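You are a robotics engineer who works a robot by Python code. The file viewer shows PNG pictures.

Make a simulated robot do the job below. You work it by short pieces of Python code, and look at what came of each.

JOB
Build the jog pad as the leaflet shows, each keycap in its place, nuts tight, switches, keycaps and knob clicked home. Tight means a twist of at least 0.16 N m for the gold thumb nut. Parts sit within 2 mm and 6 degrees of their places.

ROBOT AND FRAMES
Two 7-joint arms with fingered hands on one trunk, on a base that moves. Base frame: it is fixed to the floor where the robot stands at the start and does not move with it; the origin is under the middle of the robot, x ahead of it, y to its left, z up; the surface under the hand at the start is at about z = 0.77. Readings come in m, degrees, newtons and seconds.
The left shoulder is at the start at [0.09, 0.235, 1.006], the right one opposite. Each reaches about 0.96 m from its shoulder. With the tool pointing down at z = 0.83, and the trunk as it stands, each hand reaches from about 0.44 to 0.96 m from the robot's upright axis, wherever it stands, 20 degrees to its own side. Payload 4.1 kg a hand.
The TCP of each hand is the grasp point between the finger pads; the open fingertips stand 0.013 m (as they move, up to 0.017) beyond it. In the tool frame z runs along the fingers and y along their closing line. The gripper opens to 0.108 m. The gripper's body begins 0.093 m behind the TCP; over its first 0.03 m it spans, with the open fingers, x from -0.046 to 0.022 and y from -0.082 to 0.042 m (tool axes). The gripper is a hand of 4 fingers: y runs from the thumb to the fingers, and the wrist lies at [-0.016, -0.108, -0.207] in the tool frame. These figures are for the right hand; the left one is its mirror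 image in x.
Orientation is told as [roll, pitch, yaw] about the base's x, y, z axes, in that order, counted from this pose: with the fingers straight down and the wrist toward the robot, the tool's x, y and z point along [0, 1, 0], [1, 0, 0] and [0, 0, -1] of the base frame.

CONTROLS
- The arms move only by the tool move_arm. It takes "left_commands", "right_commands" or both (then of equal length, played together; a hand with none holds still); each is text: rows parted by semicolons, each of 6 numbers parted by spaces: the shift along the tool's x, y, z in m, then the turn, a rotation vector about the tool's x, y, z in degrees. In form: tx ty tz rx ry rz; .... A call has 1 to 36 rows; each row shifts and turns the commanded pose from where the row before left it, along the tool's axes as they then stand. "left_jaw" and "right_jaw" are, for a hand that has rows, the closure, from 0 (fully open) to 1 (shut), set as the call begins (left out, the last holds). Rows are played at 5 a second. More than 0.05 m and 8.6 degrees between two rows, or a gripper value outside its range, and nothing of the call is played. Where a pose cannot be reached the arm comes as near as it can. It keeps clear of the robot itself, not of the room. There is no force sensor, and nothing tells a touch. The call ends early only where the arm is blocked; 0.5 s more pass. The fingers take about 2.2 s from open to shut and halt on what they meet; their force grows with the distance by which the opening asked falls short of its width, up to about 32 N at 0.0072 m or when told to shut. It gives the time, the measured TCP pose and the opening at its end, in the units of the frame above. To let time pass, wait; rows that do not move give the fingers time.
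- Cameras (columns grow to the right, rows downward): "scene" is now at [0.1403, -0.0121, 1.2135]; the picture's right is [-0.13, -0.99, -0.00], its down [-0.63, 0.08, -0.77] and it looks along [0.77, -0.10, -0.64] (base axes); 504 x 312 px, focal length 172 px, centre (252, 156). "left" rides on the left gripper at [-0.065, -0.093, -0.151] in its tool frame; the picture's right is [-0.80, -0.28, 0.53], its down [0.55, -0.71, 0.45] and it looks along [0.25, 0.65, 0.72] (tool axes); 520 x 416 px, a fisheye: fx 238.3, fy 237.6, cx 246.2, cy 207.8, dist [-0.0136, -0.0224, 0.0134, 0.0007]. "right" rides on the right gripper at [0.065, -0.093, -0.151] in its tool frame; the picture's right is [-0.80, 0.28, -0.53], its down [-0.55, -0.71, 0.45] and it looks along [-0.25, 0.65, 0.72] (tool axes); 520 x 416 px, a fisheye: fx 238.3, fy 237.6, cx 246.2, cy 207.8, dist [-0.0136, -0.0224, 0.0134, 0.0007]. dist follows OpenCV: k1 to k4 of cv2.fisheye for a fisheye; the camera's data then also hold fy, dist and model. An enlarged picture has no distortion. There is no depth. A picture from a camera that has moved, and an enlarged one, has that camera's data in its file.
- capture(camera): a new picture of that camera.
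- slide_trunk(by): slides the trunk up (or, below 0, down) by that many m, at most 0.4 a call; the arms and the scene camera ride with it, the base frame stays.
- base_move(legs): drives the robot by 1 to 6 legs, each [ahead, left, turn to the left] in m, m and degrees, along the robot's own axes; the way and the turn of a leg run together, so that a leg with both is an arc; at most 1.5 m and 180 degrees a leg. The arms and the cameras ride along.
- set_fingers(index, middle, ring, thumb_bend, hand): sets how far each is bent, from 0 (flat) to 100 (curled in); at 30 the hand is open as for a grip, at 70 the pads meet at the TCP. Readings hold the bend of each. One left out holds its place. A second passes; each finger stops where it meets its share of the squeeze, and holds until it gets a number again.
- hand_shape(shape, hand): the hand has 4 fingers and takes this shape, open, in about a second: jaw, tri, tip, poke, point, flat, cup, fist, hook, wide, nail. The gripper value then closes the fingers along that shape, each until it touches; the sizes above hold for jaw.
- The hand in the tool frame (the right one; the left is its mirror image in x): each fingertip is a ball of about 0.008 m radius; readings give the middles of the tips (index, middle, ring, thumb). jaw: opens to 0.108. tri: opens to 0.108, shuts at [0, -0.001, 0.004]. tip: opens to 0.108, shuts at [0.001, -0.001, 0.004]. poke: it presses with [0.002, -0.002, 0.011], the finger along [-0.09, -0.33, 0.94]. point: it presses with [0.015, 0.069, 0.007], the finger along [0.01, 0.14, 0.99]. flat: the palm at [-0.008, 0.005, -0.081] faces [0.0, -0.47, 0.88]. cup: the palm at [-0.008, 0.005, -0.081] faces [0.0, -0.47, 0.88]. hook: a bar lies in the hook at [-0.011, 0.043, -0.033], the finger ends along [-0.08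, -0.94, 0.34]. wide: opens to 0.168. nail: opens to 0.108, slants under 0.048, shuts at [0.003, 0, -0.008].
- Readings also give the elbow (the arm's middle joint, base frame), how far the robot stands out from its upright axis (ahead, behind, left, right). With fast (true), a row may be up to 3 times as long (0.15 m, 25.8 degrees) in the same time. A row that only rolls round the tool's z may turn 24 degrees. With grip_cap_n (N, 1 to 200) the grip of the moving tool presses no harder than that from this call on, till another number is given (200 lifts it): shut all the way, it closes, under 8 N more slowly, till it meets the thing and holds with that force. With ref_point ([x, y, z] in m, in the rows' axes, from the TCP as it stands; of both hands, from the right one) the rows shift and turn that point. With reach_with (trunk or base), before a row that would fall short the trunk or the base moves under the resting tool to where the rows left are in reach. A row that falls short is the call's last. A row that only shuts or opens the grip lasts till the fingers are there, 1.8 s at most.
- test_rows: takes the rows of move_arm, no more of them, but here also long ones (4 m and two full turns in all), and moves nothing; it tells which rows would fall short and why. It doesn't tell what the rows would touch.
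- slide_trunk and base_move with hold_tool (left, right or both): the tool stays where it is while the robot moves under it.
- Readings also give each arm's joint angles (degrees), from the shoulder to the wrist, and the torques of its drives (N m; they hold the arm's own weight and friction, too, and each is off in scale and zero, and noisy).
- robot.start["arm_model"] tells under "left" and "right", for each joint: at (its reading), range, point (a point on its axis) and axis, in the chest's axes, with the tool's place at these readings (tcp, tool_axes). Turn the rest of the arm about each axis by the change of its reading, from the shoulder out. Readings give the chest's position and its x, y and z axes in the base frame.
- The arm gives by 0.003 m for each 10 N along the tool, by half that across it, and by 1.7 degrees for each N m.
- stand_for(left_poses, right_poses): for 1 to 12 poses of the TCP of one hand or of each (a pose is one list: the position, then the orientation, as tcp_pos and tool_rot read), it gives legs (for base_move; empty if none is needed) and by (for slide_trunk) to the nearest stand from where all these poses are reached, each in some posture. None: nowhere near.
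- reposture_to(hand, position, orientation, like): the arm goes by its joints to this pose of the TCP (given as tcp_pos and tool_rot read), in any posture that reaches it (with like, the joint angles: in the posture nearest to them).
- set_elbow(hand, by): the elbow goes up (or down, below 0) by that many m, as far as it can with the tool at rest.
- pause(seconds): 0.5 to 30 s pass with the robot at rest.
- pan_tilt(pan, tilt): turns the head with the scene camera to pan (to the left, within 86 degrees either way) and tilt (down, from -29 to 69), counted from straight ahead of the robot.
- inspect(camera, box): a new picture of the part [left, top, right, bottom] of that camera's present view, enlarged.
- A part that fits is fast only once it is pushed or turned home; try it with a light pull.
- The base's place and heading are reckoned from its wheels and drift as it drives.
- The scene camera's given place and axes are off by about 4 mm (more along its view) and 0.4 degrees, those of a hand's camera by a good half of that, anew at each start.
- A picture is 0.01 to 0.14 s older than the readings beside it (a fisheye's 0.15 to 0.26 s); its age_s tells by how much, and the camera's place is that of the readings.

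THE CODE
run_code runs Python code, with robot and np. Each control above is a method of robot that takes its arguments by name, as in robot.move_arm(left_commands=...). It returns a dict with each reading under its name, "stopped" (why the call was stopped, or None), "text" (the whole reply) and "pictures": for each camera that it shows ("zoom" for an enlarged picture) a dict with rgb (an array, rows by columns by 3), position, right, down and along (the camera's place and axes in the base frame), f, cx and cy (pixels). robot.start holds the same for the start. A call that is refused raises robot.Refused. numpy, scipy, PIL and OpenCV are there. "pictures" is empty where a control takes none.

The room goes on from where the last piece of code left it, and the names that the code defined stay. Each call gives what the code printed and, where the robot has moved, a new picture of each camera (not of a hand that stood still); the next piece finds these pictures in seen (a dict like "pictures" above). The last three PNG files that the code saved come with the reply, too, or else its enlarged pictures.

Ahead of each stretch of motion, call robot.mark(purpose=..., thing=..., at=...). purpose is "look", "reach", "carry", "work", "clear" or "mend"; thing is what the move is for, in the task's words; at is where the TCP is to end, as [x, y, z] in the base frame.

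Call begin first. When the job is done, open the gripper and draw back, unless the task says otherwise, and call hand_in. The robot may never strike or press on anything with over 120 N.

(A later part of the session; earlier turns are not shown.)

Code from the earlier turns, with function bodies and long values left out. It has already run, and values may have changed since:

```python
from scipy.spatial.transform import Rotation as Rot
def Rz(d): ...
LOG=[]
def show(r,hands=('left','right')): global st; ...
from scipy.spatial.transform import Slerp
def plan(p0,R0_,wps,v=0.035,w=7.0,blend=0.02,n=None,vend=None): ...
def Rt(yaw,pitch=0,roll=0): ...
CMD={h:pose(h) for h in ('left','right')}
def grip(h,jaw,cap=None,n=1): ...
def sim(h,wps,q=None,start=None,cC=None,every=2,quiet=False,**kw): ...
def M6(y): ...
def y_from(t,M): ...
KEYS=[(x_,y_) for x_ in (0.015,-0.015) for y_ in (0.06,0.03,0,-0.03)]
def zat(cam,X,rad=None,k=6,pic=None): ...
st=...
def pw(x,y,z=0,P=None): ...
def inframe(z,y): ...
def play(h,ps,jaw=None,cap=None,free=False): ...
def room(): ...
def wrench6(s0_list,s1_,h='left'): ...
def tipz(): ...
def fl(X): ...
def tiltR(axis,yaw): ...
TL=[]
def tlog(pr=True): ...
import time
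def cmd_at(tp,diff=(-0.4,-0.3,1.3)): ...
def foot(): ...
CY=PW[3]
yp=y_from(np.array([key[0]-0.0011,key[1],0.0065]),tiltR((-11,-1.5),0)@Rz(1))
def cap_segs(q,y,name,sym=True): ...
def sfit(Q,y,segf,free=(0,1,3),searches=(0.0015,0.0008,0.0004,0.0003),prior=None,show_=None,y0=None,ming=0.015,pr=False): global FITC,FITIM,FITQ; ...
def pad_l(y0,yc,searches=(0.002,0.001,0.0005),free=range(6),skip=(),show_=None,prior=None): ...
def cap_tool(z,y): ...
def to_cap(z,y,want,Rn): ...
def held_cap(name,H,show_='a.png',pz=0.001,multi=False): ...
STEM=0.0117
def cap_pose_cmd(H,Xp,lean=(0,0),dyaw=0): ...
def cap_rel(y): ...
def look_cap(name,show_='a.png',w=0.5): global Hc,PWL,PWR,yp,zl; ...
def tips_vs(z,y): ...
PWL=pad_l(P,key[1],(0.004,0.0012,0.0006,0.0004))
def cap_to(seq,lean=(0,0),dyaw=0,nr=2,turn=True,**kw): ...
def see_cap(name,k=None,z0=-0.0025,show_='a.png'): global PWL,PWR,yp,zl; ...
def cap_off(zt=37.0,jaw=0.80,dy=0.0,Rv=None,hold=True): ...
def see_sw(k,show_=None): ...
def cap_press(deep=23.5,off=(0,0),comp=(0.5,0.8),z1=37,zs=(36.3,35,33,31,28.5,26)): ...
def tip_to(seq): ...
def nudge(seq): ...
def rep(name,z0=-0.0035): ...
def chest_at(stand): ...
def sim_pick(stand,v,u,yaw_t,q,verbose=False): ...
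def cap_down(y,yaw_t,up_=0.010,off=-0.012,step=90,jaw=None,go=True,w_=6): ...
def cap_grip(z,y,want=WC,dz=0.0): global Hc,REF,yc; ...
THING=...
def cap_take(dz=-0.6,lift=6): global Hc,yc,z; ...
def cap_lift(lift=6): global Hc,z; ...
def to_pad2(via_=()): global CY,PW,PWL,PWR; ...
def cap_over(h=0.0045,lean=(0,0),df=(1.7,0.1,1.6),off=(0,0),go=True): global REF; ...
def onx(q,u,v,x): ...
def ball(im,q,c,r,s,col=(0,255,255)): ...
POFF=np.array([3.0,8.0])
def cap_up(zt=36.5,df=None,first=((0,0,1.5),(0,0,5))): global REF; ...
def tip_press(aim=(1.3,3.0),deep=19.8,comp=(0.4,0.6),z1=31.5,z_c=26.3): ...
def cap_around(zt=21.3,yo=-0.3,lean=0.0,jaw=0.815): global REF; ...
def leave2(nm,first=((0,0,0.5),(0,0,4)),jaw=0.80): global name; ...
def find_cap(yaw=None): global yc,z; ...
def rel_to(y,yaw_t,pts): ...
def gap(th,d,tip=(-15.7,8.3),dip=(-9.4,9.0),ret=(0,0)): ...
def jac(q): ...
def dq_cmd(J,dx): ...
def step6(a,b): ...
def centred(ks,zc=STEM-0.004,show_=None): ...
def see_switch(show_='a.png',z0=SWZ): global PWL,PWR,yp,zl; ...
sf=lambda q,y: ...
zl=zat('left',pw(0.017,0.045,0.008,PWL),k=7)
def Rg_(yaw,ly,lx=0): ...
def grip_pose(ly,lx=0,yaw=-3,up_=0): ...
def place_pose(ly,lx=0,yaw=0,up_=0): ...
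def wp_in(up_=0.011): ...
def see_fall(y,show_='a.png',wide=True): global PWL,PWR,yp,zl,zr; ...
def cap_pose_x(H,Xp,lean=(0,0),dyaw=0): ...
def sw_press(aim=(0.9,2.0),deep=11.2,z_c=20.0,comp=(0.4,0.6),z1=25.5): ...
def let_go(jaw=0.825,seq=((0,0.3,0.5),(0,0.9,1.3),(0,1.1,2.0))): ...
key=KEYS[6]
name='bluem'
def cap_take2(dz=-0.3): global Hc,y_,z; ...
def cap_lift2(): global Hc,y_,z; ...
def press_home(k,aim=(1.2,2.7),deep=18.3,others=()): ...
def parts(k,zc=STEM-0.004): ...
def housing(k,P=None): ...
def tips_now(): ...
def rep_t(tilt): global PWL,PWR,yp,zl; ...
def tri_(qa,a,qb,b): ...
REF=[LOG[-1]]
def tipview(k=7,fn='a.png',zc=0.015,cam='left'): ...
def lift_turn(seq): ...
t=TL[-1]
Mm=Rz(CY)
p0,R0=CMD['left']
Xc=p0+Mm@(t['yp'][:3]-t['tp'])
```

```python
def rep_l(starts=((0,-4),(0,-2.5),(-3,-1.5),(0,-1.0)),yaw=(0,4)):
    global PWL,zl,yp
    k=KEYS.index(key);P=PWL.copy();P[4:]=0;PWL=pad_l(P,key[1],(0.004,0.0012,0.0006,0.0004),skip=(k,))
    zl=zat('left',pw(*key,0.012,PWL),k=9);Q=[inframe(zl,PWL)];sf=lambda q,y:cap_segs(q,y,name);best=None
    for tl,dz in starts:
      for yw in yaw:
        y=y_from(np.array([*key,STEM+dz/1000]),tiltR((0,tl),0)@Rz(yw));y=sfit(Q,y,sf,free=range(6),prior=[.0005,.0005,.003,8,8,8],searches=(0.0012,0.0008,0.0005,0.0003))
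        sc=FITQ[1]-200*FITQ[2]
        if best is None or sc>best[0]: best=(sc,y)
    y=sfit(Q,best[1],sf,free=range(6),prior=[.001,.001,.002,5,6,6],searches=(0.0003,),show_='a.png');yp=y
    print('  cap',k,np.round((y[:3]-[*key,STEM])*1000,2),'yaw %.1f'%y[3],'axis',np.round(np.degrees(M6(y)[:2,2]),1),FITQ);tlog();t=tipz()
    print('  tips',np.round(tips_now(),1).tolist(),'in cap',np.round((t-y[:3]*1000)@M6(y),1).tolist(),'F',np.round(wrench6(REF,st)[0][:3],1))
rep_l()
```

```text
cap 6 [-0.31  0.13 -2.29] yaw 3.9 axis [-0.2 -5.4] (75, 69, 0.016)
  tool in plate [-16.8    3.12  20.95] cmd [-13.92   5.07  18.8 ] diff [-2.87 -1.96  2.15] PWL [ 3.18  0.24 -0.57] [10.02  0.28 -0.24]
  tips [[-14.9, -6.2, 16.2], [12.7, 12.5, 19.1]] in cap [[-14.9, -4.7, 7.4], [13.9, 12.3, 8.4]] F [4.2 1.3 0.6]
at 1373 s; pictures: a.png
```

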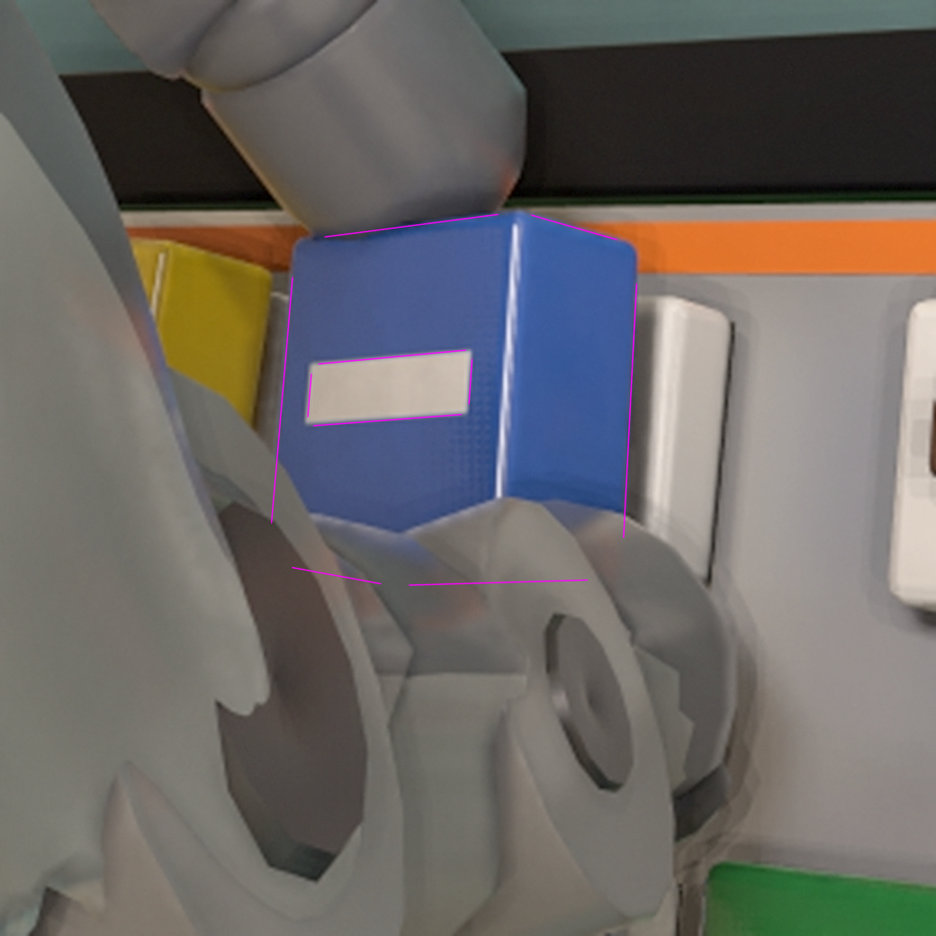

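```python
lift_turn([((0,0,0.5),-0.3),((0.1,0,1.0),-0.7),((0.1,0,1.2),-0.8)]);time.sleep(0.4);rep_l(starts=((-5,-2.3),(-5,-1.2)),yaw=(3,));print(np.round(np.array(st['left_fingertips'])[[0,3]]*1000,1).tolist(),room())
```

```text
t 1374.2 stopped None base [0.2725, -0.2385, -45.3] chest [0.2783, -0.243, 1.1975]
left [0.9399, -0.5503, 0.809] vu [ 0.3861 -0.6013  0.809 ] [10.3, 2.6, -136.6] w 0.019 q [47.3, 49.9, -46.6, 85.1, 91.8, -64.3, -64.0]
  rows 3 err mm [0.3 0.1 1. ] deg [-0.05  0.13  0.3 ] [63.0, 98.0, 100.0, 63.0]
  cap 6 [-0.3   0.24 -1.87] yaw 4.9 axis [-0.1 -5.8] (73, 67, 0.014)
  tool in plate [-17.16   3.11  21.33] cmd [-13.78   5.09  20.  ] diff [-3.38 -1.99  1.33] PWL [ 1.74  0.81 -0.94] [ 9.98  0.33 -0.24]
  tips [[-15.3, -6.1, 16.6], [12.4, 12.3, 19.5]] in cap [[-15.4, -4.3, 7.4], [13.8, 11.8, 8.4]] F [4.8 1.5 0.6]
[[-0.3, 16.3, 3.9], [-0.1, -17.1, 2.8]] (0.008, 'back')
at 1374 s; pictures: scene, a.png
```

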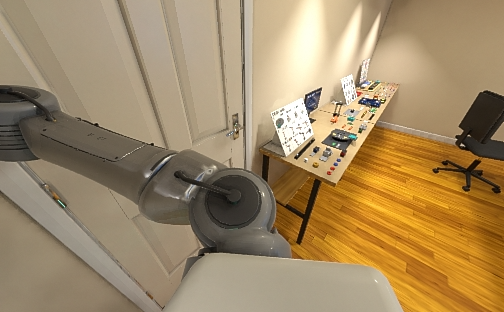

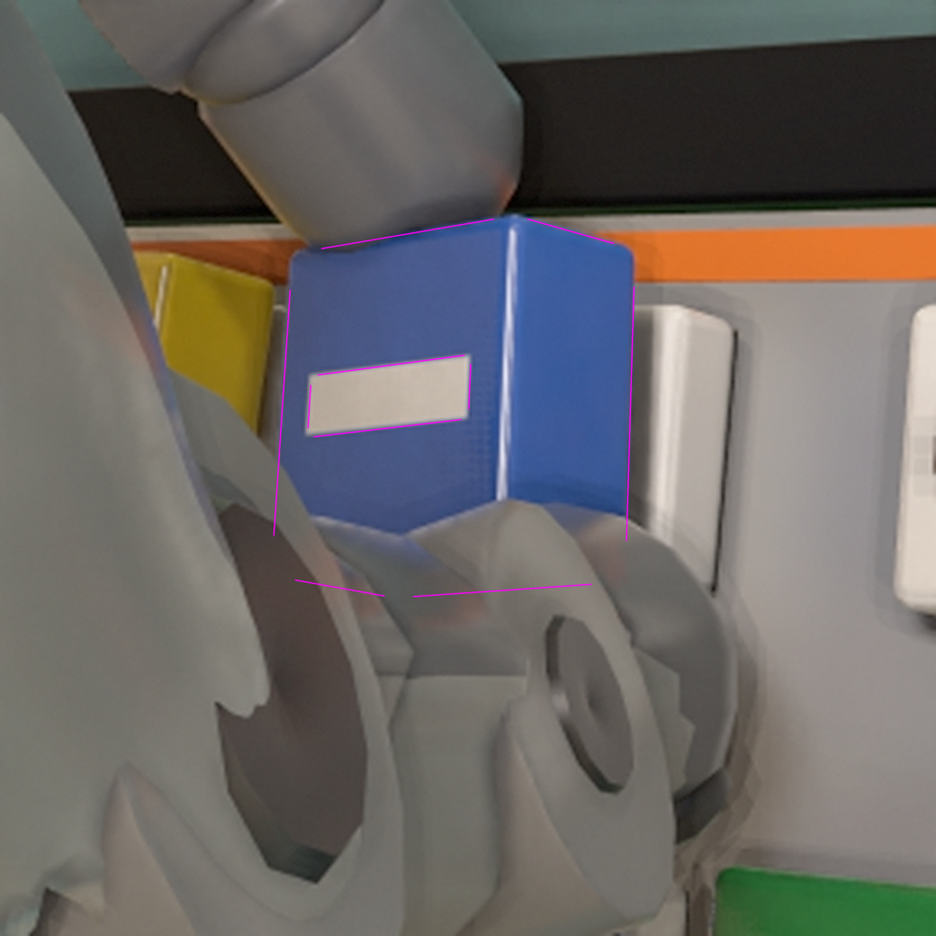

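```python
lift_turn([((0,0,0.5),0),((0,0,0.8),0)])
p0,R0=CMD['left'];play('left',[(p0,R0)]*3,jaw=0.78,cap=5);time.sleep(0.4);rep_l(starts=((-5,-2.3),(-5,-1.2),(0,-2.6),(0,-4)),yaw=(0,4));print(np.round(np.array(st['left_fingertips'])[[0,3]]*1000,1).tolist(),room())
```

```text
t 1375.1 stopped None base [0.2725, -0.2385, -45.3] chest [0.2784, -0.2432, 1.1975]
left [0.9389, -0.5512, 0.8085] vu [ 0.385  -0.6021  0.8085] [10.3, 2.6, -136.7] w 0.019 q [47.3, 49.9, -46.6, 85.2, 91.9, -64.4, -63.9]
  rows 2 err mm [-0.7 -0.8 -0.3] deg [-0.05  0.13  0.2 ] [63.0, 98.0, 100.0, 63.0]
t 1376.2 stopped None base [0.2725, -0.2385, -45.3] chest [0.2782, -0.2432, 1.1975]
left [0.9388, -0.5513, 0.81] vu [ 0.3849 -0.6022  0.81  ] [10.2, 2.4, -136.6] w 0.0221 q [47.3, 49.9, -46.6, 85.2, 91.9, -64.4, -63.9]
  rows 3 err mm [-0.8 -0.9  1.2] deg [-0.11  0.34  0.31] [61.0, 98.0, 100.0, 62.0]
  cap 6 [ 0.07  0.51 -1.61] yaw 4.4 axis [-4.6 -7.6] (76, 74, 0.016)
  tool in plate [-17.44   2.89  22.11] cmd [-13.78   5.09  20.8 ] diff [-3.66 -2.21  1.31] PWL [ 2.45  1.72 -0.43] [ 9.99  0.15 -0.29]
  tips [[-18.4, -7.4, 16.7], [13.5, 12.2, 20.5]] in cap [[-18.3, -5.4, 9.1], [15.2, 11.7, 7.6]] F [ 5.  -0.  -0.3]
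[[-1.0, 19.3, 4.3], [0.6, -18.3, 2.7]] (0.008, 'back')
at 1376 s; pictures: scene, a.png
```

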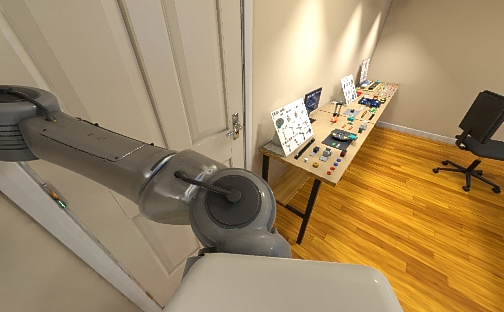

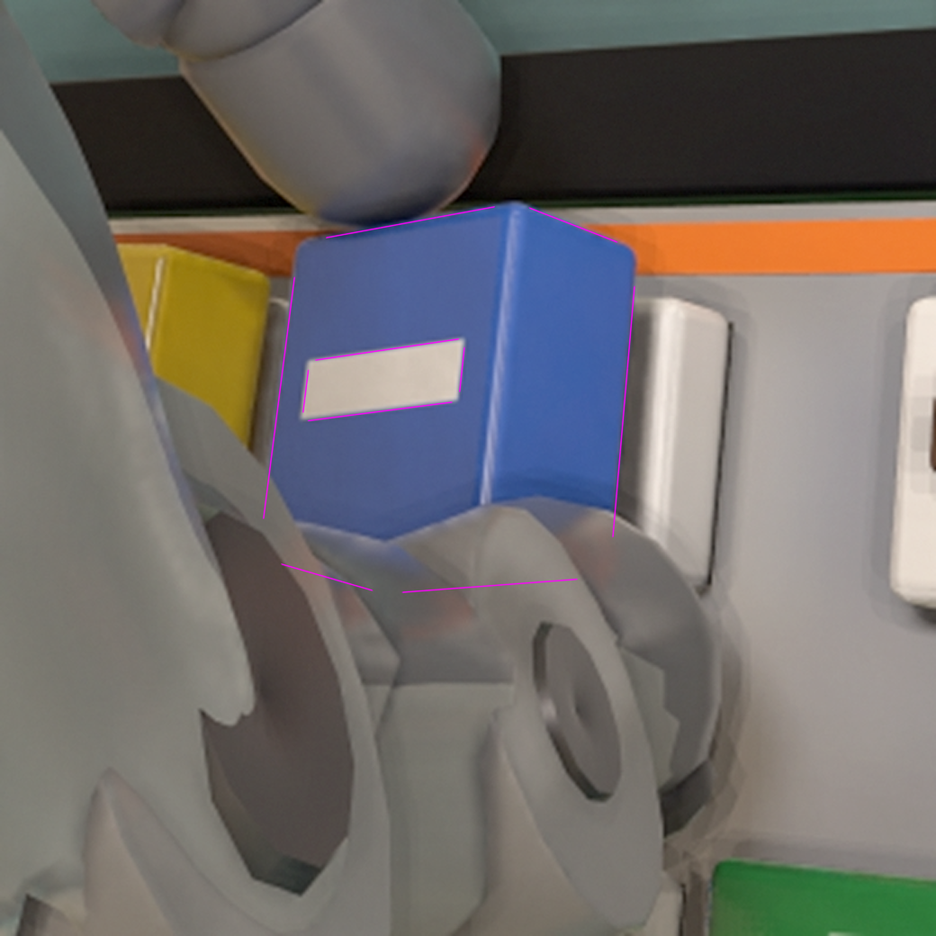

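```python
nudge([(0.7,0.4,0),(1.4,0.9,0),(1.5,1.0,0)]);time.sleep(0.4);rep_l(starts=((-7,-1.6),(0,-2.6),(0,-4)),yaw=(0,4));print(np.round(np.array(st['left_fingertips'])[[0,3]]*1000,1).tolist(),room())
```

```text
t 1377.1 stopped None base [0.2725, -0.2385, -45.3] chest [0.278, -0.2435, 1.1975]
left [0.9402, -0.5497, 0.8091] vu [ 0.3865 -0.6008  0.8091] [10.2, 2.4, -136.6] w 0.0238 q [47.3, 50.0, -46.5, 85.2, 92.1, -64.5, -64.2]
  rows 3 err mm [-0.7 -0.5  0.3] deg [-0.11  0.34  0.31] [61.0, 98.0, 100.0, 60.0]
  cap 6 [ 0.14  0.34 -1.7 ] yaw 4.2 axis [-4.5 -6.6] (81, 77, 0.019)
  tool in plate [-16.9    3.42  22.48] cmd [-12.28   6.09  20.8 ] diff [-4.62 -2.67  1.68] PWL [ 2.65  1.52 -0.76] [ 9.94  0.3  -0.16]
  tips [[-17.9, -6.9, 17.1], [14.2, 13.6, 21.3]] in cap [[-17.8, -4.9, 9.3], [15.9, 13.2, 8.5]] F [ 3.9 -2.   0.1]
[[-1.0, 19.3, 4.3], [0.0, -19.0, 2.2]] (0.008, 'back')
at 1377 s; pictures: scene, a.png
```

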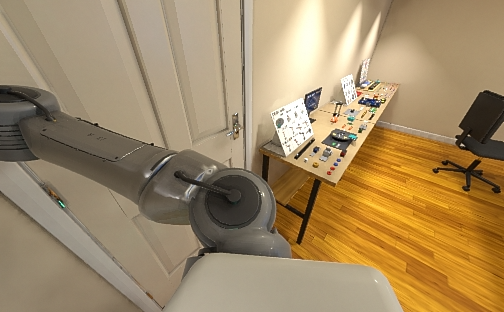

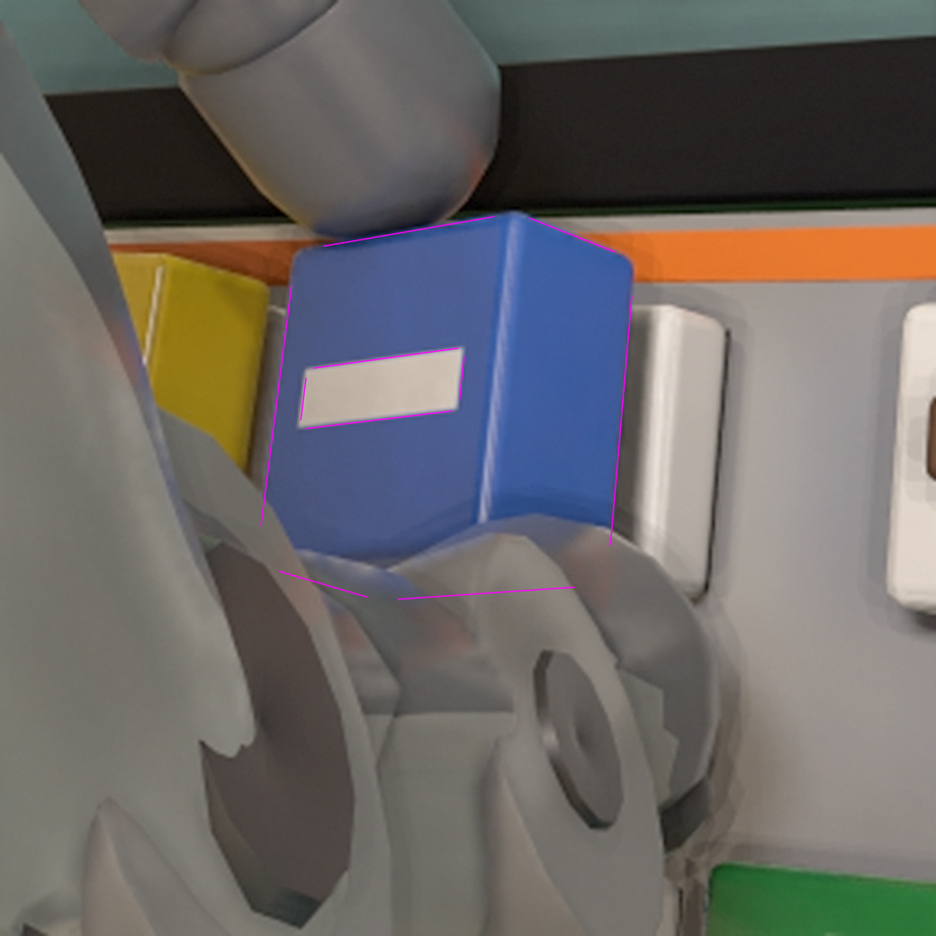

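```python
K=np.r_[key,0]*1000;df=np.array([-1.7,-3.0,1.5]);pg=cmd_at(K+[*POFF,36.5],df);Rv=Rt(CY-90);p0,R0=CMD['left'];Mm=Rz(CY)
Rmid=Slerp([0,1],Rot.from_matrix([R0,Rv]))(0.06).as_matrix()
wp=[(p0+[0,0,0.006],R0),(p0+Mm@np.array([0,0,0.014]),Rmid),(pg,Rv)]
print(np.round(Mm.T@(pg-p0)*1000,1))
sim('left',wp,v=0.005,w=6,blend=0.003,every=2)
```

```text
[ 2.   4.9 14.2]
0 [ 0.387 -0.6    0.811] [ 48  50 -47  85  92 -65 -64] ((0.067, 'leaf'), (0.007, 'back'), (0.033, 'back')) 
2 [ 0.387 -0.6    0.819] [ 48  51 -46  86  92 -64 -61] ((0.067, 'back'), (0.009, 'back'), (0.034, 'back')) 
4 [ 0.388 -0.599  0.823] [ 46  52 -46  89  88 -61 -50] ((0.068, 'back'), (0.015, 'back'), (0.038, 'back')) 
6 [ 0.388 -0.598  0.823] [ 44  53 -46  93  82 -56 -35] ((0.072, 'chart'), (0.026, 'back'), (0.044, 'back')) 
8 [ 0.388 -0.597  0.823] [ 43  53 -46  96  74 -54 -19] ((0.067, 'chart'), (0.039, 'back'), (0.051, 'back')) 
10 [ 0.389 -0.596  0.823] [ 40  53 -46  98  65 -53  -3] ((0.062, 'leaf'), (0.053, 'back'), (0.06, 'back')) 
12 [ 0.389 -0.596  0.823] [ 39  52 -45 100  57 -55  10] ((0.053, 'leaf'), (0.063, 'back'), (0.067, 'back')) 
13 [ 0.389 -0.595  0.823] [ 38  52 -45 100  56 -55  13] ((0.052, 'leaf'), (0.065, 'back'), (0.067, 'back')) 
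rows 14 worst (0.007, 'back', 1, 0) end [ 38  52 -45 100  56 -55  13]
at 1377 s; pictures: none, as the robot has not moved
```

```python
robot.mark(purpose='mend',thing=THING[name],at=fl(pg))
ps=[(p0+[0,0,0.0015],R0),(p0+[0,0,0.005],R0)]+plan(p0+[0,0,0.005],R0,wp[1:],v=0.005,w=6,blend=0.003)
play('left',ps);time.sleep(0.4);rep_t(((0,-2.6),(-6,-1.7)));print(room())
```

```text
t 1380.5 stopped None base [0.2725, -0.2385, -45.3] chest [0.2783, -0.2449, 1.1986]
left [0.9422, -0.5451, 0.8257] vu [ 0.389  -0.5965  0.8257] [-0.2, -0.1, -80.1] w 0.0235 q [37.7, 52.1, -43.8, 100.2, 55.8, -55.4, 12.1]
  rows 15 err mm [ 0.2 -1.1  2.7] deg [-0.13  0.18 -0.15] [61.0, 93.0, 95.0, 61.0]
  cap 6 [-0.06 -0.04 -2.71] yaw 3.8 axis [0.4 0. ] (182, 180, 0.034)
  tool in plate [-11.53   7.94  37.42] cmd [-10.3  11.   35. ] diff [-1.23 -3.06  2.42] PWL [ 1.14  2.66 -2.18] [10.72  0.2  -0.12]
  tips [[3.0, -10.4, 32.9], [4.4, 28.6, 34.3]] in cap [[2.2, -10.5, 23.9], [6.2, 28.3, 25.4]] F [1.7 2.8 2.1]
(0.053, 'leaf')
at 1381 s; pictures: scene, left, a.png
```

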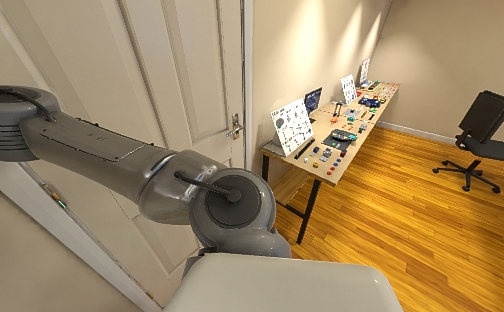

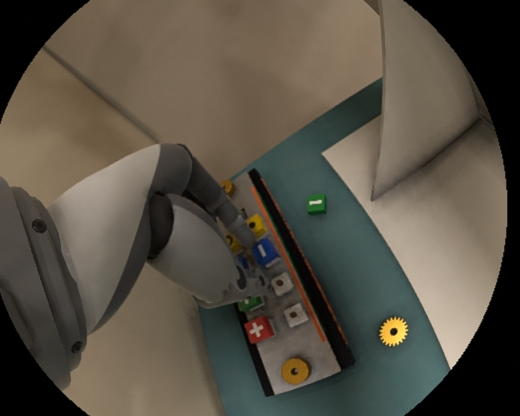

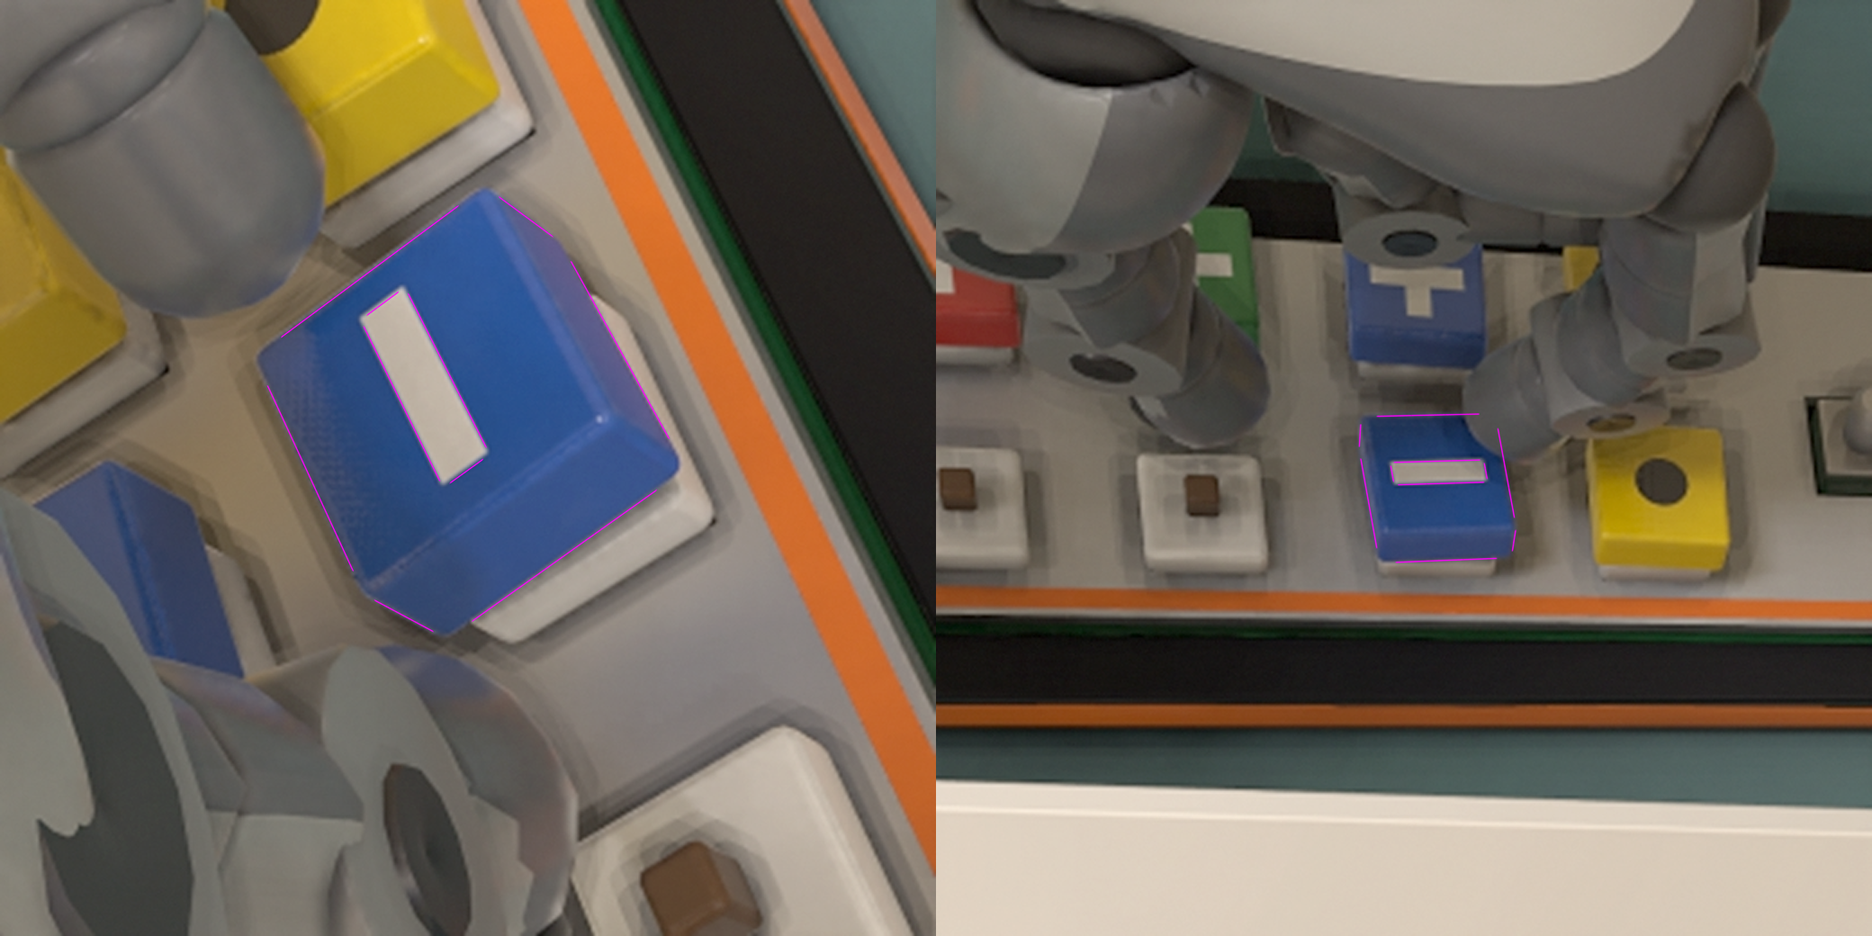

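```python
for i,t in enumerate(TL):
    y=t['yp'];k=np.argmin([np.hypot(y[0]-a,y[1]-b) for a,b in KEYS]);dz=(y[2]-STEM)*1000
    if -4.6<dz<-2.2 and t['tp'][2]>0.028 and np.hypot(y[0]-KEYS[k][0],y[1]-KEYS[k][1])<0.001: print(i,k,np.round((y[:3]-[*KEYS[k],STEM])*1000,2),'yaw %.1f'%((y[3]+45)%90-45),np.round(np.degrees(M6(y)[:2,2]),1),np.round(t['tp']*1000-np.r_[KEYS[k],0]*1000,1))
print()
for r in LOG[-260:]:
    if r['left_width']<0.004: print(r['clock'],r['left_width'],r['left_bend'],np.round(np.array(r['left_fingertips'])[[0,3]]*1000,1).tolist())
```

```text
81 3 [ 0.15 -0.18 -2.56] yaw -0.8 [-0.2  0.3] [ 3.7  2.6 36.1]
82 3 [-0.01  0.01 -3.64] yaw -1.2 [-6.4 -6. ] [ 1.1  1.9 29. ]
83 3 [-0.38 -0.06 -3.74] yaw -0.3 [ 0.  -2.6] [ 3.2  5.1 35.6]
84 3 [ 0.08  0.16 -3.58] yaw -1.3 [-5.4 -5.8] [ 2.9  3.7 29.3]
85 3 [ 0.02  0.36 -3.79] yaw -0.0 [-1.8 -9. ] [ 3.6  3.8 29.4]
86 3 [ 0.17  0.42 -3.74] yaw -0.5 [-0.2  0. ] [ 3.5  8.2 36.3]
87 3 [ 0.17  0.05 -3.61] yaw 0.3 [-0.4 10.2] [ 3.7  9.4 29.1]
92 3 [-0.14  0.45 -2.4 ] yaw 0.3 [-0.1  0.1] [ 4.1  6.1 37.1]
93 3 [-0.11  0.15 -3.68] yaw 1.4 [-0.2 -0.2] [ 3.4  7.3 36.2]
94 3 [-0.09  0.16 -3.64] yaw 1.4 [-0.6 -0.2] [ 2.4 10.3 30.6]
95 3 [-0.12  0.17 -3.59] yaw 1.3 [-0.5  0.2] [ 2.6  9.7 30.3]
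96 3 [-0.02 -0.   -3.98] yaw 1.4 [-0.3 -0.4] [ 2.8  9.8 36. ]
102 3 [-0.1   0.17 -3.58] yaw 1.5 [-0.2 -0.1] [ 0.7 -0.2 42. ]
108 7 [ 0.19 -0.   -2.76] yaw -1.7 [-0.6  0. ] [ 3.1  8.6 36.5]
109 7 [ 0.08 -0.05 -3.88] yaw -1.5 [-0.6  0.1] [ 3.5  7.7 36.7]
124 2 [-0.14  0.36 -2.46] yaw -2.7 [0.7 0.2] [ 2.2  5.7 36.5]
125 2 [-0.13  0.34 -2.36] yaw -2.3 [0.6 0.5] [ 3.7  8.7 37.5]
126 2 [-0.09  0.13 -3.67] yaw -2.1 [ 0.5 -0. ] [ 4.3  7.3 35.7]
150 1 [-0.08 -0.17 -2.93] yaw 0.6 [0.7 0.2] [ 3.6  7.8 36.7]
152 1 [-0.08 -0.17 -2.93] yaw 0.5 [0.7 0.2] [ 3.6  7.8 36.7]
153 1 [ 0.    0.06 -4.03] yaw 0.6 [ 0.7 -0.2] [ 3.2  6.5 35.6]
160 0 [-0.07  0.17 -2.69] yaw 0.9 [ 0.2 -0.1] [ 2.6  8.4 36.5]
161 0 [-0.04 -0.   -3.88] yaw 1.1 [0.2 0.1] [ 2.8  6.  35.2]
166 6 [-0.03  0.17 -2.64] yaw -0.9 [0.3 0.5] [ 3.4  8.  37.2]
167 6 [-0.    0.08 -3.95] yaw -1.4 [-0.5  0.7] [ 2.6  8.7 36.5]
168 6 [-0.12  0.09 -4.01] yaw -1.4 [0.5 0.7] [ 2.5  8.7 36.5]
174 6 [-0.2   0.05 -3.95] yaw -0.3 [  0.5 -10. ] [ 0.5 -8.3 38.6]
175 6 [-0.33  0.31 -3.89] yaw -0.6 [0.5 3.1] [ 0.2  2.9 29.8]
176 6 [-0.28  0.31 -3.74] yaw -0.9 [-0.1  7.9] [-0.2 -7.4 30.7]
182 6 [-0.2   0.13 -4.26] yaw -2.6 [-0.1  0.1] [-2.   0.1 30.6]
183 6 [-0.2   0.04 -4.42] yaw -2.5 [-0.2 -0.1] [-2.   0.1 30.5]
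193 6 [-0.06 -0.04 -2.71] yaw 3.8 [0.4 0. ] [ 3.5  7.9 37.4]

873.2 0.0 [69.0, 96.0, 98.0, 70.0] [[-1.8, 4.5, 4.0], [-1.5, -5.5, 3.3]]
927.3 0.0 [70.0, 98.0, 100.0, 70.0] [[-1.9, 2.9, 3.6], [-1.4, -6.4, 2.6]]
967.5 0.0002 [70.0, 97.0, 99.0, 70.0] [[-2.0, 3.1, 4.1], [-1.1, -7.6, 3.8]]
1018.0 0.0 [70.0, 100.0, 100.0, 72.0] [[-1.8, 4.6, 3.9], [-1.1, -5.1, 1.5]]
1021.3 0.0 [70.0, 100.0, 100.0, 72.0] [[-1.8, 4.6, 3.9], [-1.1, -5.1, 1.5]]
1032.0 0.0 [74.0, 94.0, 96.0, 29.0] [[-2.9, 6.2, -6.9], [-3.5, -6.2, -8.7]]
1033.5 0.0 [73.0, 97.0, 99.0, 28.0] [[-2.9, 6.2, -6.9], [-3.5, -5.7, -8.9]]
1061.0 0.0001 [70.0, 100.0, 100.0, 72.0] [[-2.6, 3.1, 4.4], [-2.2, -6.3, 2.9]]
1062.3 0.0001 [70.0, 100.0, 100.0, 72.0] [[-3.0, 3.6, 4.8], [-2.9, -5.2, 3.0]]
1064.0 0.0001 [70.0, 100.0, 100.0, 72.0] [[-2.1, 2.5, 4.2], [-1.9, -5.7, 3.3]]
1065.1 0.0001 [70.0, 100.0, 100.0, 72.0] [[-2.1, 2.5, 4.2], [-2.0, -5.3, 2.6]]
1066.6 0.0001 [70.0, 100.0, 100.0, 72.0] [[-2.7, 4.0, 3.7], [-2.0, -5.3, 2.6]]
1068.3 0.0001 [70.0, 100.0, 100.0, 72.0] [[-2.1, 2.9, 4.6], [-0.6, -6.2, 2.3]]
1069.6 0.0001 [70.0, 100.0, 100.0, 73.0] [[-2.4, 3.6, 4.9], [-2.8, -5.7, 3.1]]
1080.0 0.0002 [69.0, 100.0, 100.0, 72.0] [[-1.0, 6.7, 4.8], [-1.5, -1.4, 2.2]]
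1081.5 0.0002 [69.0, 100.0, 100.0, 71.0] [[-2.1, 6.9, 5.0], [-1.8, -1.7, 2.4]]
1082.6 0.0002 [70.0, 100.0, 100.0, 71.0] [[-2.6, 6.7, 4.2], [-1.8, -1.7, 2.4]]
1084.9 0.0002 [69.0, 100.0, 100.0, 72.0] [[-2.0, 6.3, 4.9], [-1.7, -1.4, 2.6]]
1117.6 0.0 [69.0, 95.0, 96.0, 70.0] [[-2.0, 5.3, 4.9], [-2.0, -4.9, 3.1]]
1128.3 0.0 [69.0, 99.0, 100.0, 70.0] [[-2.0, 5.3, 4.9], [-2.0, -4.9, 3.1]]
1170.1 0.0 [69.0, 93.0, 95.0, 70.0] [[-1.8, 5.9, 5.4], [-1.1, -6.3, 3.3]]
1173.0 0.0 [69.0, 100.0, 100.0, 70.0] [[-2.4, 3.8, 4.6], [-2.1, -4.8, 2.6]]
1183.3 0.0 [69.0, 100.0, 100.0, 71.0] [[-2.4, 3.8, 4.6], [-2.1, -4.8, 2.6]]
1203.4 0.0 [67.0, 95.0, 97.0, 70.0] [[-1.9, 6.2, 5.7], [-1.2, -8.0, 3.1]]
1204.5 0.0 [70.0, 95.0, 98.0, 71.0] [[-2.3, 1.8, 4.3], [-1.2, -8.0, 3.1]]
1242.2 0.0 [70.0, 100.0, 100.0, 70.0] [[-1.9, 5.6, 4.8], [-2.3, -2.8, 3.4]]
1260.1 0.0003 [70.0, 94.0, 96.0, 70.0] [[-2.2, 2.8, 3.9], [-0.7, -6.8, 2.8]]
1263.0 0.0003 [70.0, 100.0, 100.0, 72.0] [[-2.2, 4.4, 3.5], [-2.6, -5.5, 3.4]]
1264.5 0.0003 [70.0, 100.0, 100.0, 72.0] [[-2.2, 4.4, 3.5], [-2.6, -5.5, 3.4]]
1267.2 0.0003 [70.0, 100.0, 100.0, 72.0] [[-2.2, 4.4, 3.5], [-2.6, -5.5, 3.4]]
1269.3 0.0003 [70.0, 100.0, 100.0, 72.0] [[-2.2, 4.4, 3.5], [-2.6, -5.5, 3.4]]
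1291.0 0.0 [68.0, 93.0, 95.0, 70.0] [[-2.7, 6.3, 4.7], [-0.9, -7.4, 4.6]]
1291.5 0.0 [70.0, 96.0, 98.0, 72.0] [[-1.6, 3.5, 3.8], [-2.5, -5.1, 3.7]]
1294.4 0.0 [70.0, 100.0, 100.0, 73.0] [[-1.6, 3.5, 3.8], [-1.9, -5.1, 2.0]]
1320.0 0.0 [70.0, 95.0, 97.0, 70.0] [[-2.7, 1.0, 4.1], [-1.2, -7.8, 4.0]]
1328.5 0.0 [69.0, 97.0, 99.0, 70.0] [[-1.9, 5.9, 5.3], [-1.9, -5.0, 3.9]]
1331.6 0.0 [69.0, 93.0, 95.0, 70.0] [[-1.6, 2.7, 3.4], [-0.5, -8.3, 3.2]]
at 1381 s; pictures: none, as the robot has not moved
```

```python
grip('left',1.0,200);REF=[LOG[-1]]
for i in range(2):
    show(robot.pause(seconds=0.5),());print(st['clock'],st['left_bend'],np.round(np.array(st['left_fingertips'])[[0,3]]*1000,1).tolist())
rep(name,-0.0025)
```

```text
t 1382.0 stopped None base [0.2725, -0.2385, -45.3] chest [0.2783, -0.2449, 1.1986]
left [0.9422, -0.5451, 0.8257] vu [ 0.389  -0.5965  0.8257] [-0.2, -0.1, -80.2] w 0.0002 q [37.8, 52.1, -43.9, 100.2, 55.9, -55.4, 12.0]
   [69.0, 93.0, 95.0, 70.0] [[-0.0021, 0.0055, 0.0047], [0.0101, -0.0037, -0.0513], [0.0281, -0.007, -0.06], [-0.0014, -0.0083, 0.0041]]
t 1382.5 stopped None base [0.2725, -0.2385, -45.3] chest [0.2783, -0.2449, 1.1986]
1382.5 [70.0, 96.0, 98.0, 72.0] [[-1.6, 3.8, 3.5], [-2.1, -5.1, 2.2]]
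t 1383.0 stopped None base [0.2725, -0.2385, -45.3] chest [0.2783, -0.2449, 1.1986]
1383.0 [70.0, 99.0, 100.0, 73.0] [[-1.6, 3.8, 3.5], [-2.1, -5.1, 2.2]]
  cap 6 [-0.06  0.01 -2.64] yaw 4.0 axis [ 0.2 -0.3] (115, 108, 0.035)
  tool in plate [-11.97   8.41  37.56] cmd [-10.3  11.   35. ] diff [-1.67 -2.59  2.56] PWL [ 1.65  1.92 -2.3 ] [10.02 -0.1  -0.14]
  tips [[1.4, 4.6, 34.1], [0.9, 13.5, 35.4]] F [0.1 0.5 0.1]
at 1383 s; pictures: scene, left, a.png
```

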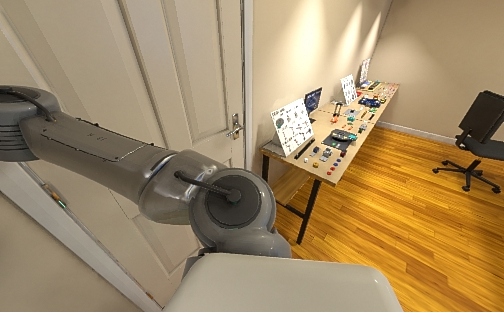

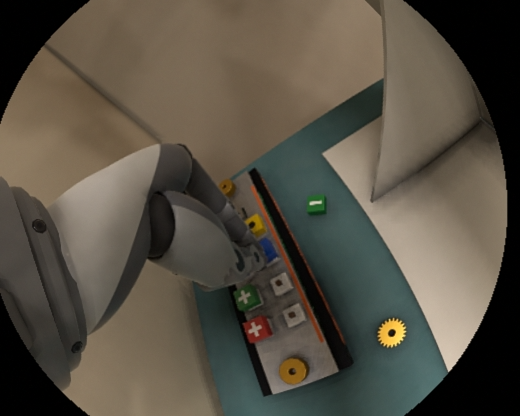

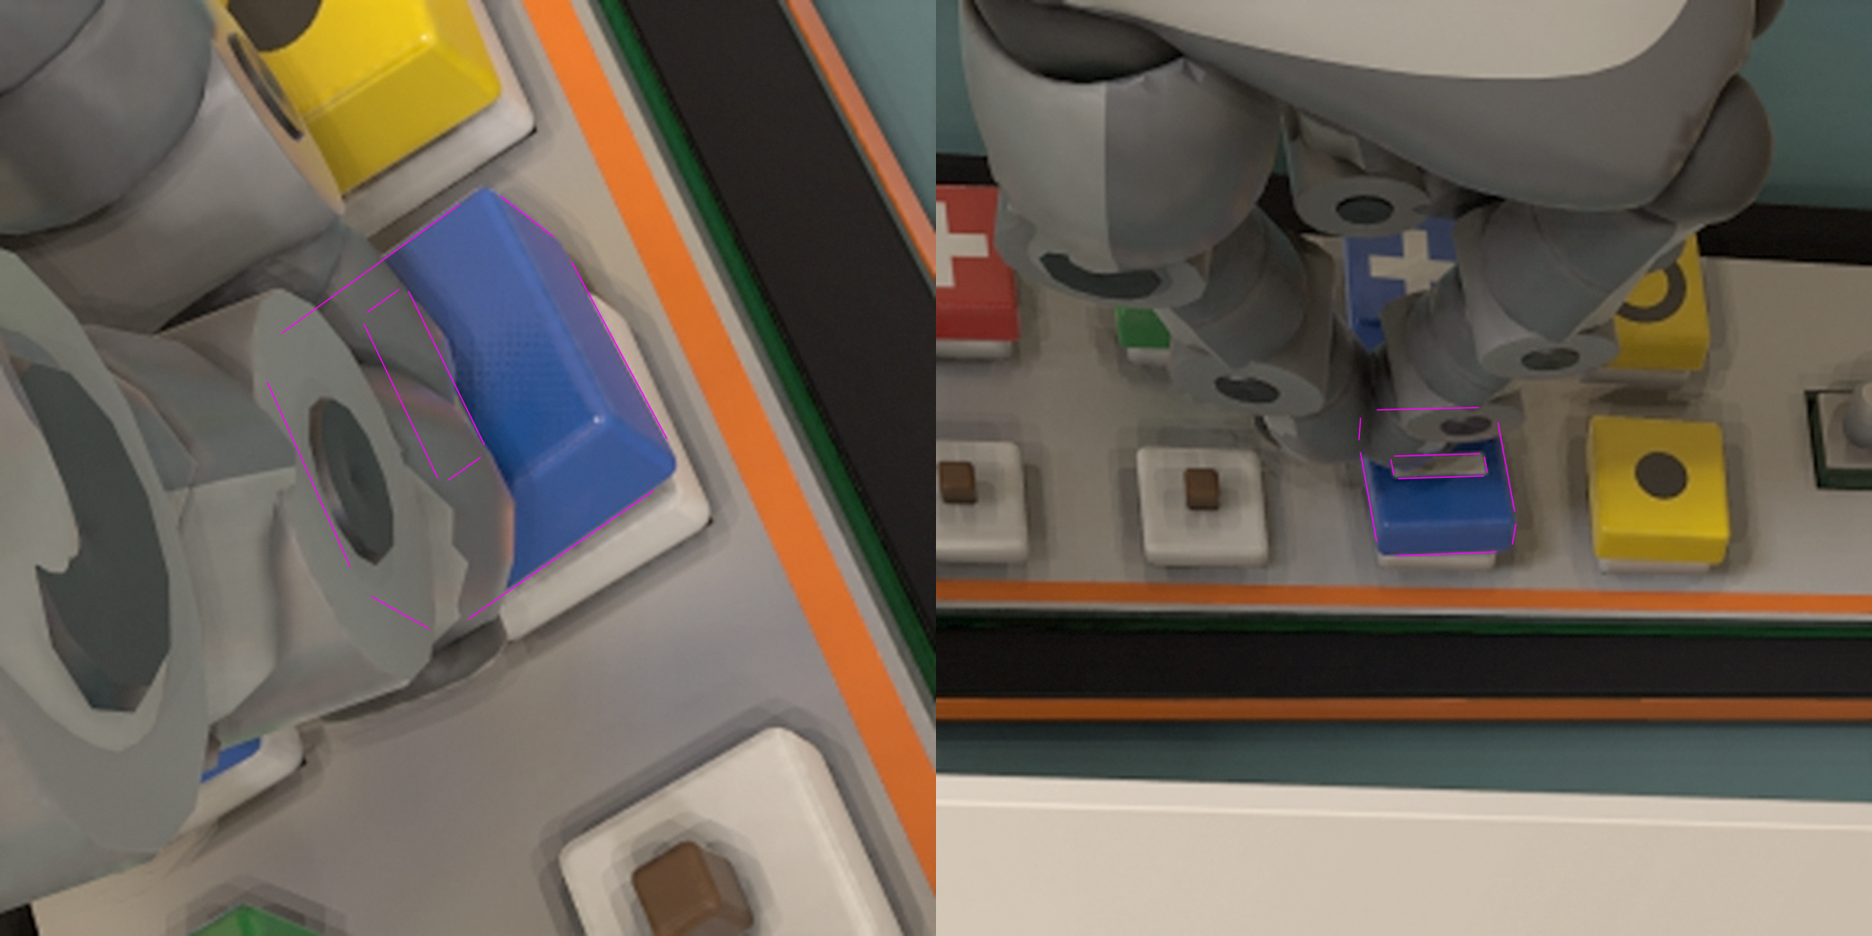

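```python
robot.mark(purpose='work',thing=THING[name],at=fl(pw(*key,0.024)))
tip_press(aim=(1.2,2.7),deep=18.6);rep(name);print(st['left_bend'],np.round(np.array(st['left_fingertips'])[[0,3]]*1000,1).tolist());centred([6,7,2,5]);parts(6)
```

```text
t 1385.9 stopped None base [0.2725, -0.2385, -45.3] chest [0.2783, -0.2449, 1.1986]
left [0.9437, -0.5454, 0.8218] vu [ 0.3905 -0.597   0.8218] [-0.2, -0.1, -80.2] w 0.0002 q [37.8, 51.7, -44.0, 99.5, 55.8, -55.1, 11.7]
  rows 12 err mm [1.5 0.5 1.4] deg [-0.13  0.18 -0.25] [70.0, 100.0, 100.0, 73.0]
  cap 6 [-0.06  0.09 -3.82] yaw 3.7 axis [ 0.3 -0.4] (118, 114, 0.028)
  tool in plate [-11.15   6.71  35.02] cmd [-10.5   9.1  32.4] diff [-0.65 -2.39  2.62] PWL [ 2.42  2.19 -1.28] [ 9.98 -0.11 -0.14]
  tips [[2.2, 2.9, 31.5], [1.9, 11.7, 32.9]] F [0.4 0.9 0.6]
[70.0, 100.0, 100.0, 73.0] [[-1.6, 3.8, 3.5], [-1.9, -5.0, 2.1]]
6 bluem [ 0.05 -0.07] yaw 3.7 (51, 48) | [0.04 0.06] yaw 3.6 (61, 60)
7 ydot [0.02 0.01] yaw -1.7 (59, 56) | [ 0.02 -0.02] yaw -2.0 (80, 80)
2 bluep [-1.07  0.44] yaw 2.6 (16, 12) | [ 0.09 -0.02] yaw -2.0 (50, 38)
5 switch [-0.04  0.07] yaw 0.0 (64, 64) | [0.   0.08] yaw 0.0 (64, 57)
Traceback (most recent call last):
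  File "code702", line 2, in <module>
    tip_press(aim=(1.2,2.7),deep=18.6);rep(name);print(st['left_bend'],np.round(np.array(st['left_fingertips'])[[0,3]]*1000,1).tolist());centred([6,7,2,5]);parts(6)
                                                                                                                                                            ~~~~~^^^
  File "code663", line 7, in parts
    y=sfit([q],[*kk,zc,0,0,0],sf_,free=(0,1,3),searches=(0.0006,0.0004,0.0003));o.append('%s %s %.1f %s'%(lab,np.round((y[:2]-kk)*1000,2),y[3],FITQ[:2]))
  File "code471", line 29, in sfit
    s_=least_squares(f,y[free],loss='cauchy',f_scale=max(0.07,sr*200),x_scale=np.array([1e-3]*3+[1]*3)[free]);y[free]=s_.x
  File "code471", line 28, in f
    return np.concatenate(o)
           ~~~~~~~~~~~~~~^^^
ValueError: need at least one array to concatenate
at 1386 s; pictures: scene, a.png
```

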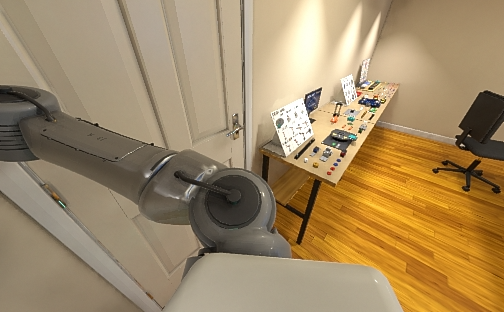

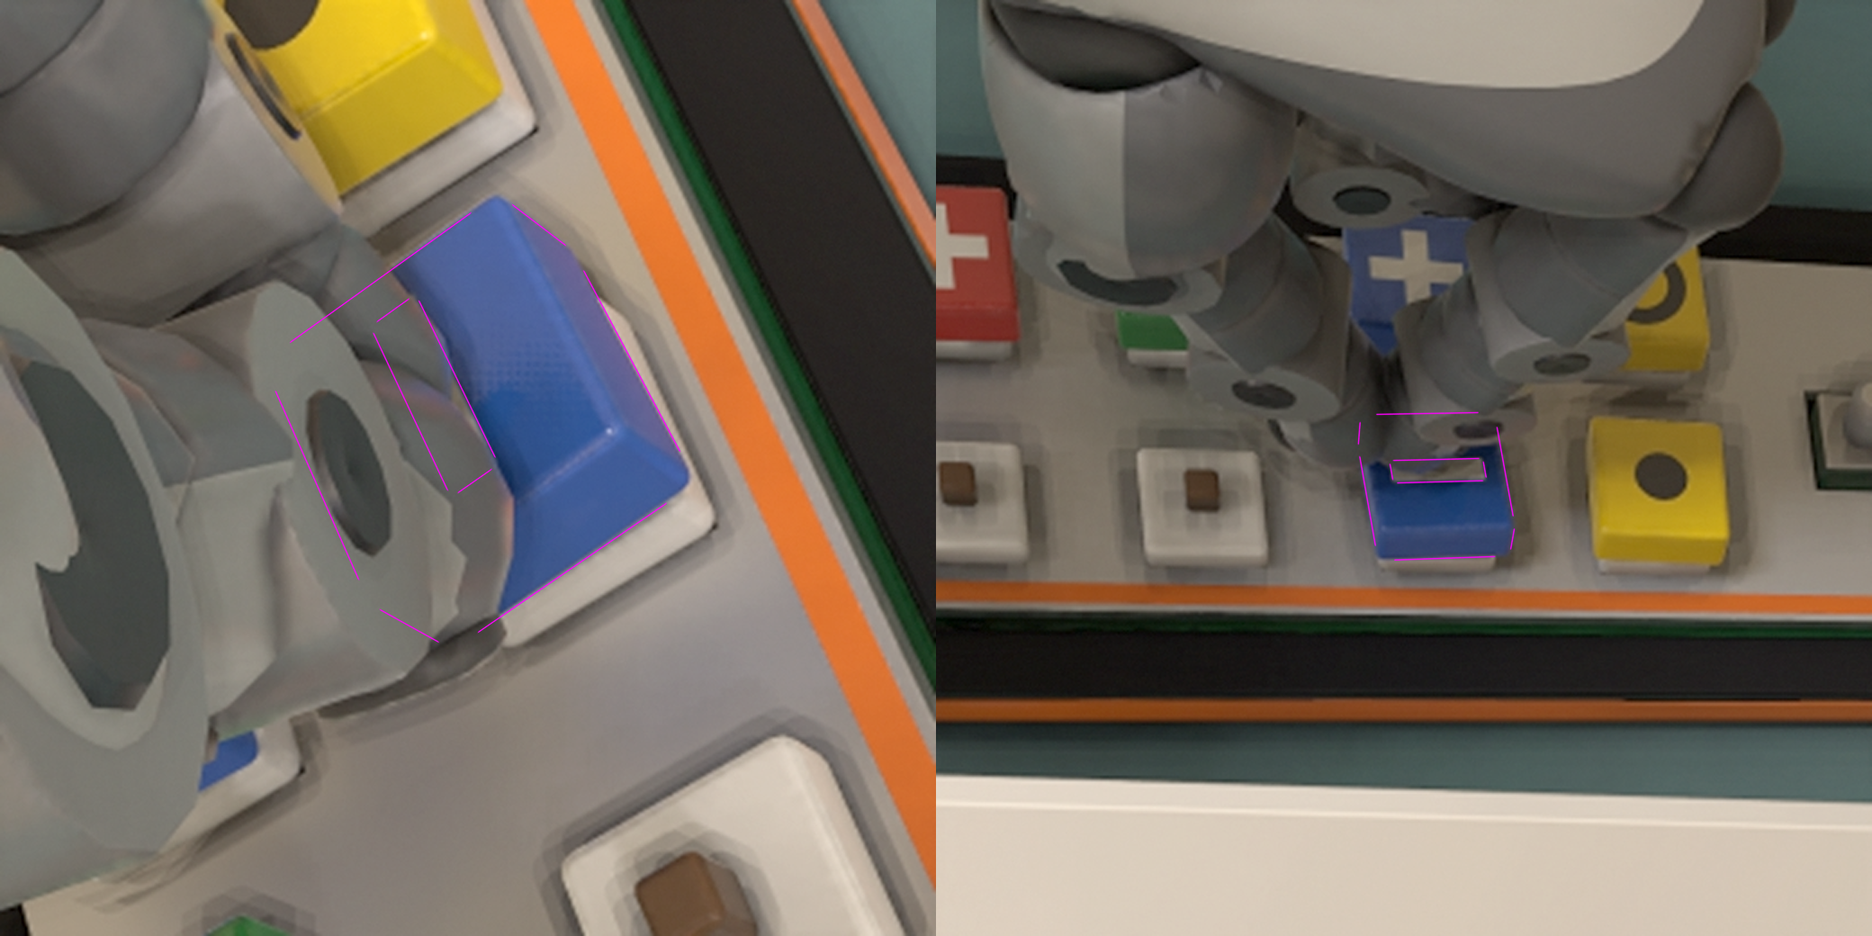

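```python
robot.mark(purpose='work',thing=THING[name],at=fl(pw(key[0],key[1]+0.009,0.028)))
REF=[LOG[-1]]
tip_to([(1.5,4.8,29.5),(1.0,6.0,26.8),(1.0,6.2,24.8),(1.0,6.2,23.7)]);time.sleep(0.2);rep(name)
```

```text
t 1387.2 stopped None base [0.2725, -0.2385, -45.3] chest [0.2789, -0.2433, 1.1976]
left [0.9409, -0.5442, 0.8164] vu [ 0.3879 -0.5954  0.8164] [-0.2, -0.2, -80.2] w 0.0002 q [37.1, 51.7, -44.0, 99.7, 55.3, -54.7, 11.7]
  rows 4 err mm [ 0.5 -1.3  3.8] deg [-0.23  0.16 -0.25] [70.0, 100.0, 100.0, 73.0]
  cap 6 [-0.02  0.   -4.02] yaw 3.6 axis [0.4 0.1] (98, 82, 0.025)
  tool in plate [-12.71   9.8   30.1 ] cmd [-11.7  12.4  24.6] diff [-1.01 -2.6   5.5 ] PWL [ 1.13  0.63 -1.17] [10.02  0.07 -0.1 ]
  tips [[0.7, 6.0, 26.6], [0.4, 14.8, 28.0]] F [-0.1  0.8  5.1]
at 1387 s; pictures: scene, left, a.png
```

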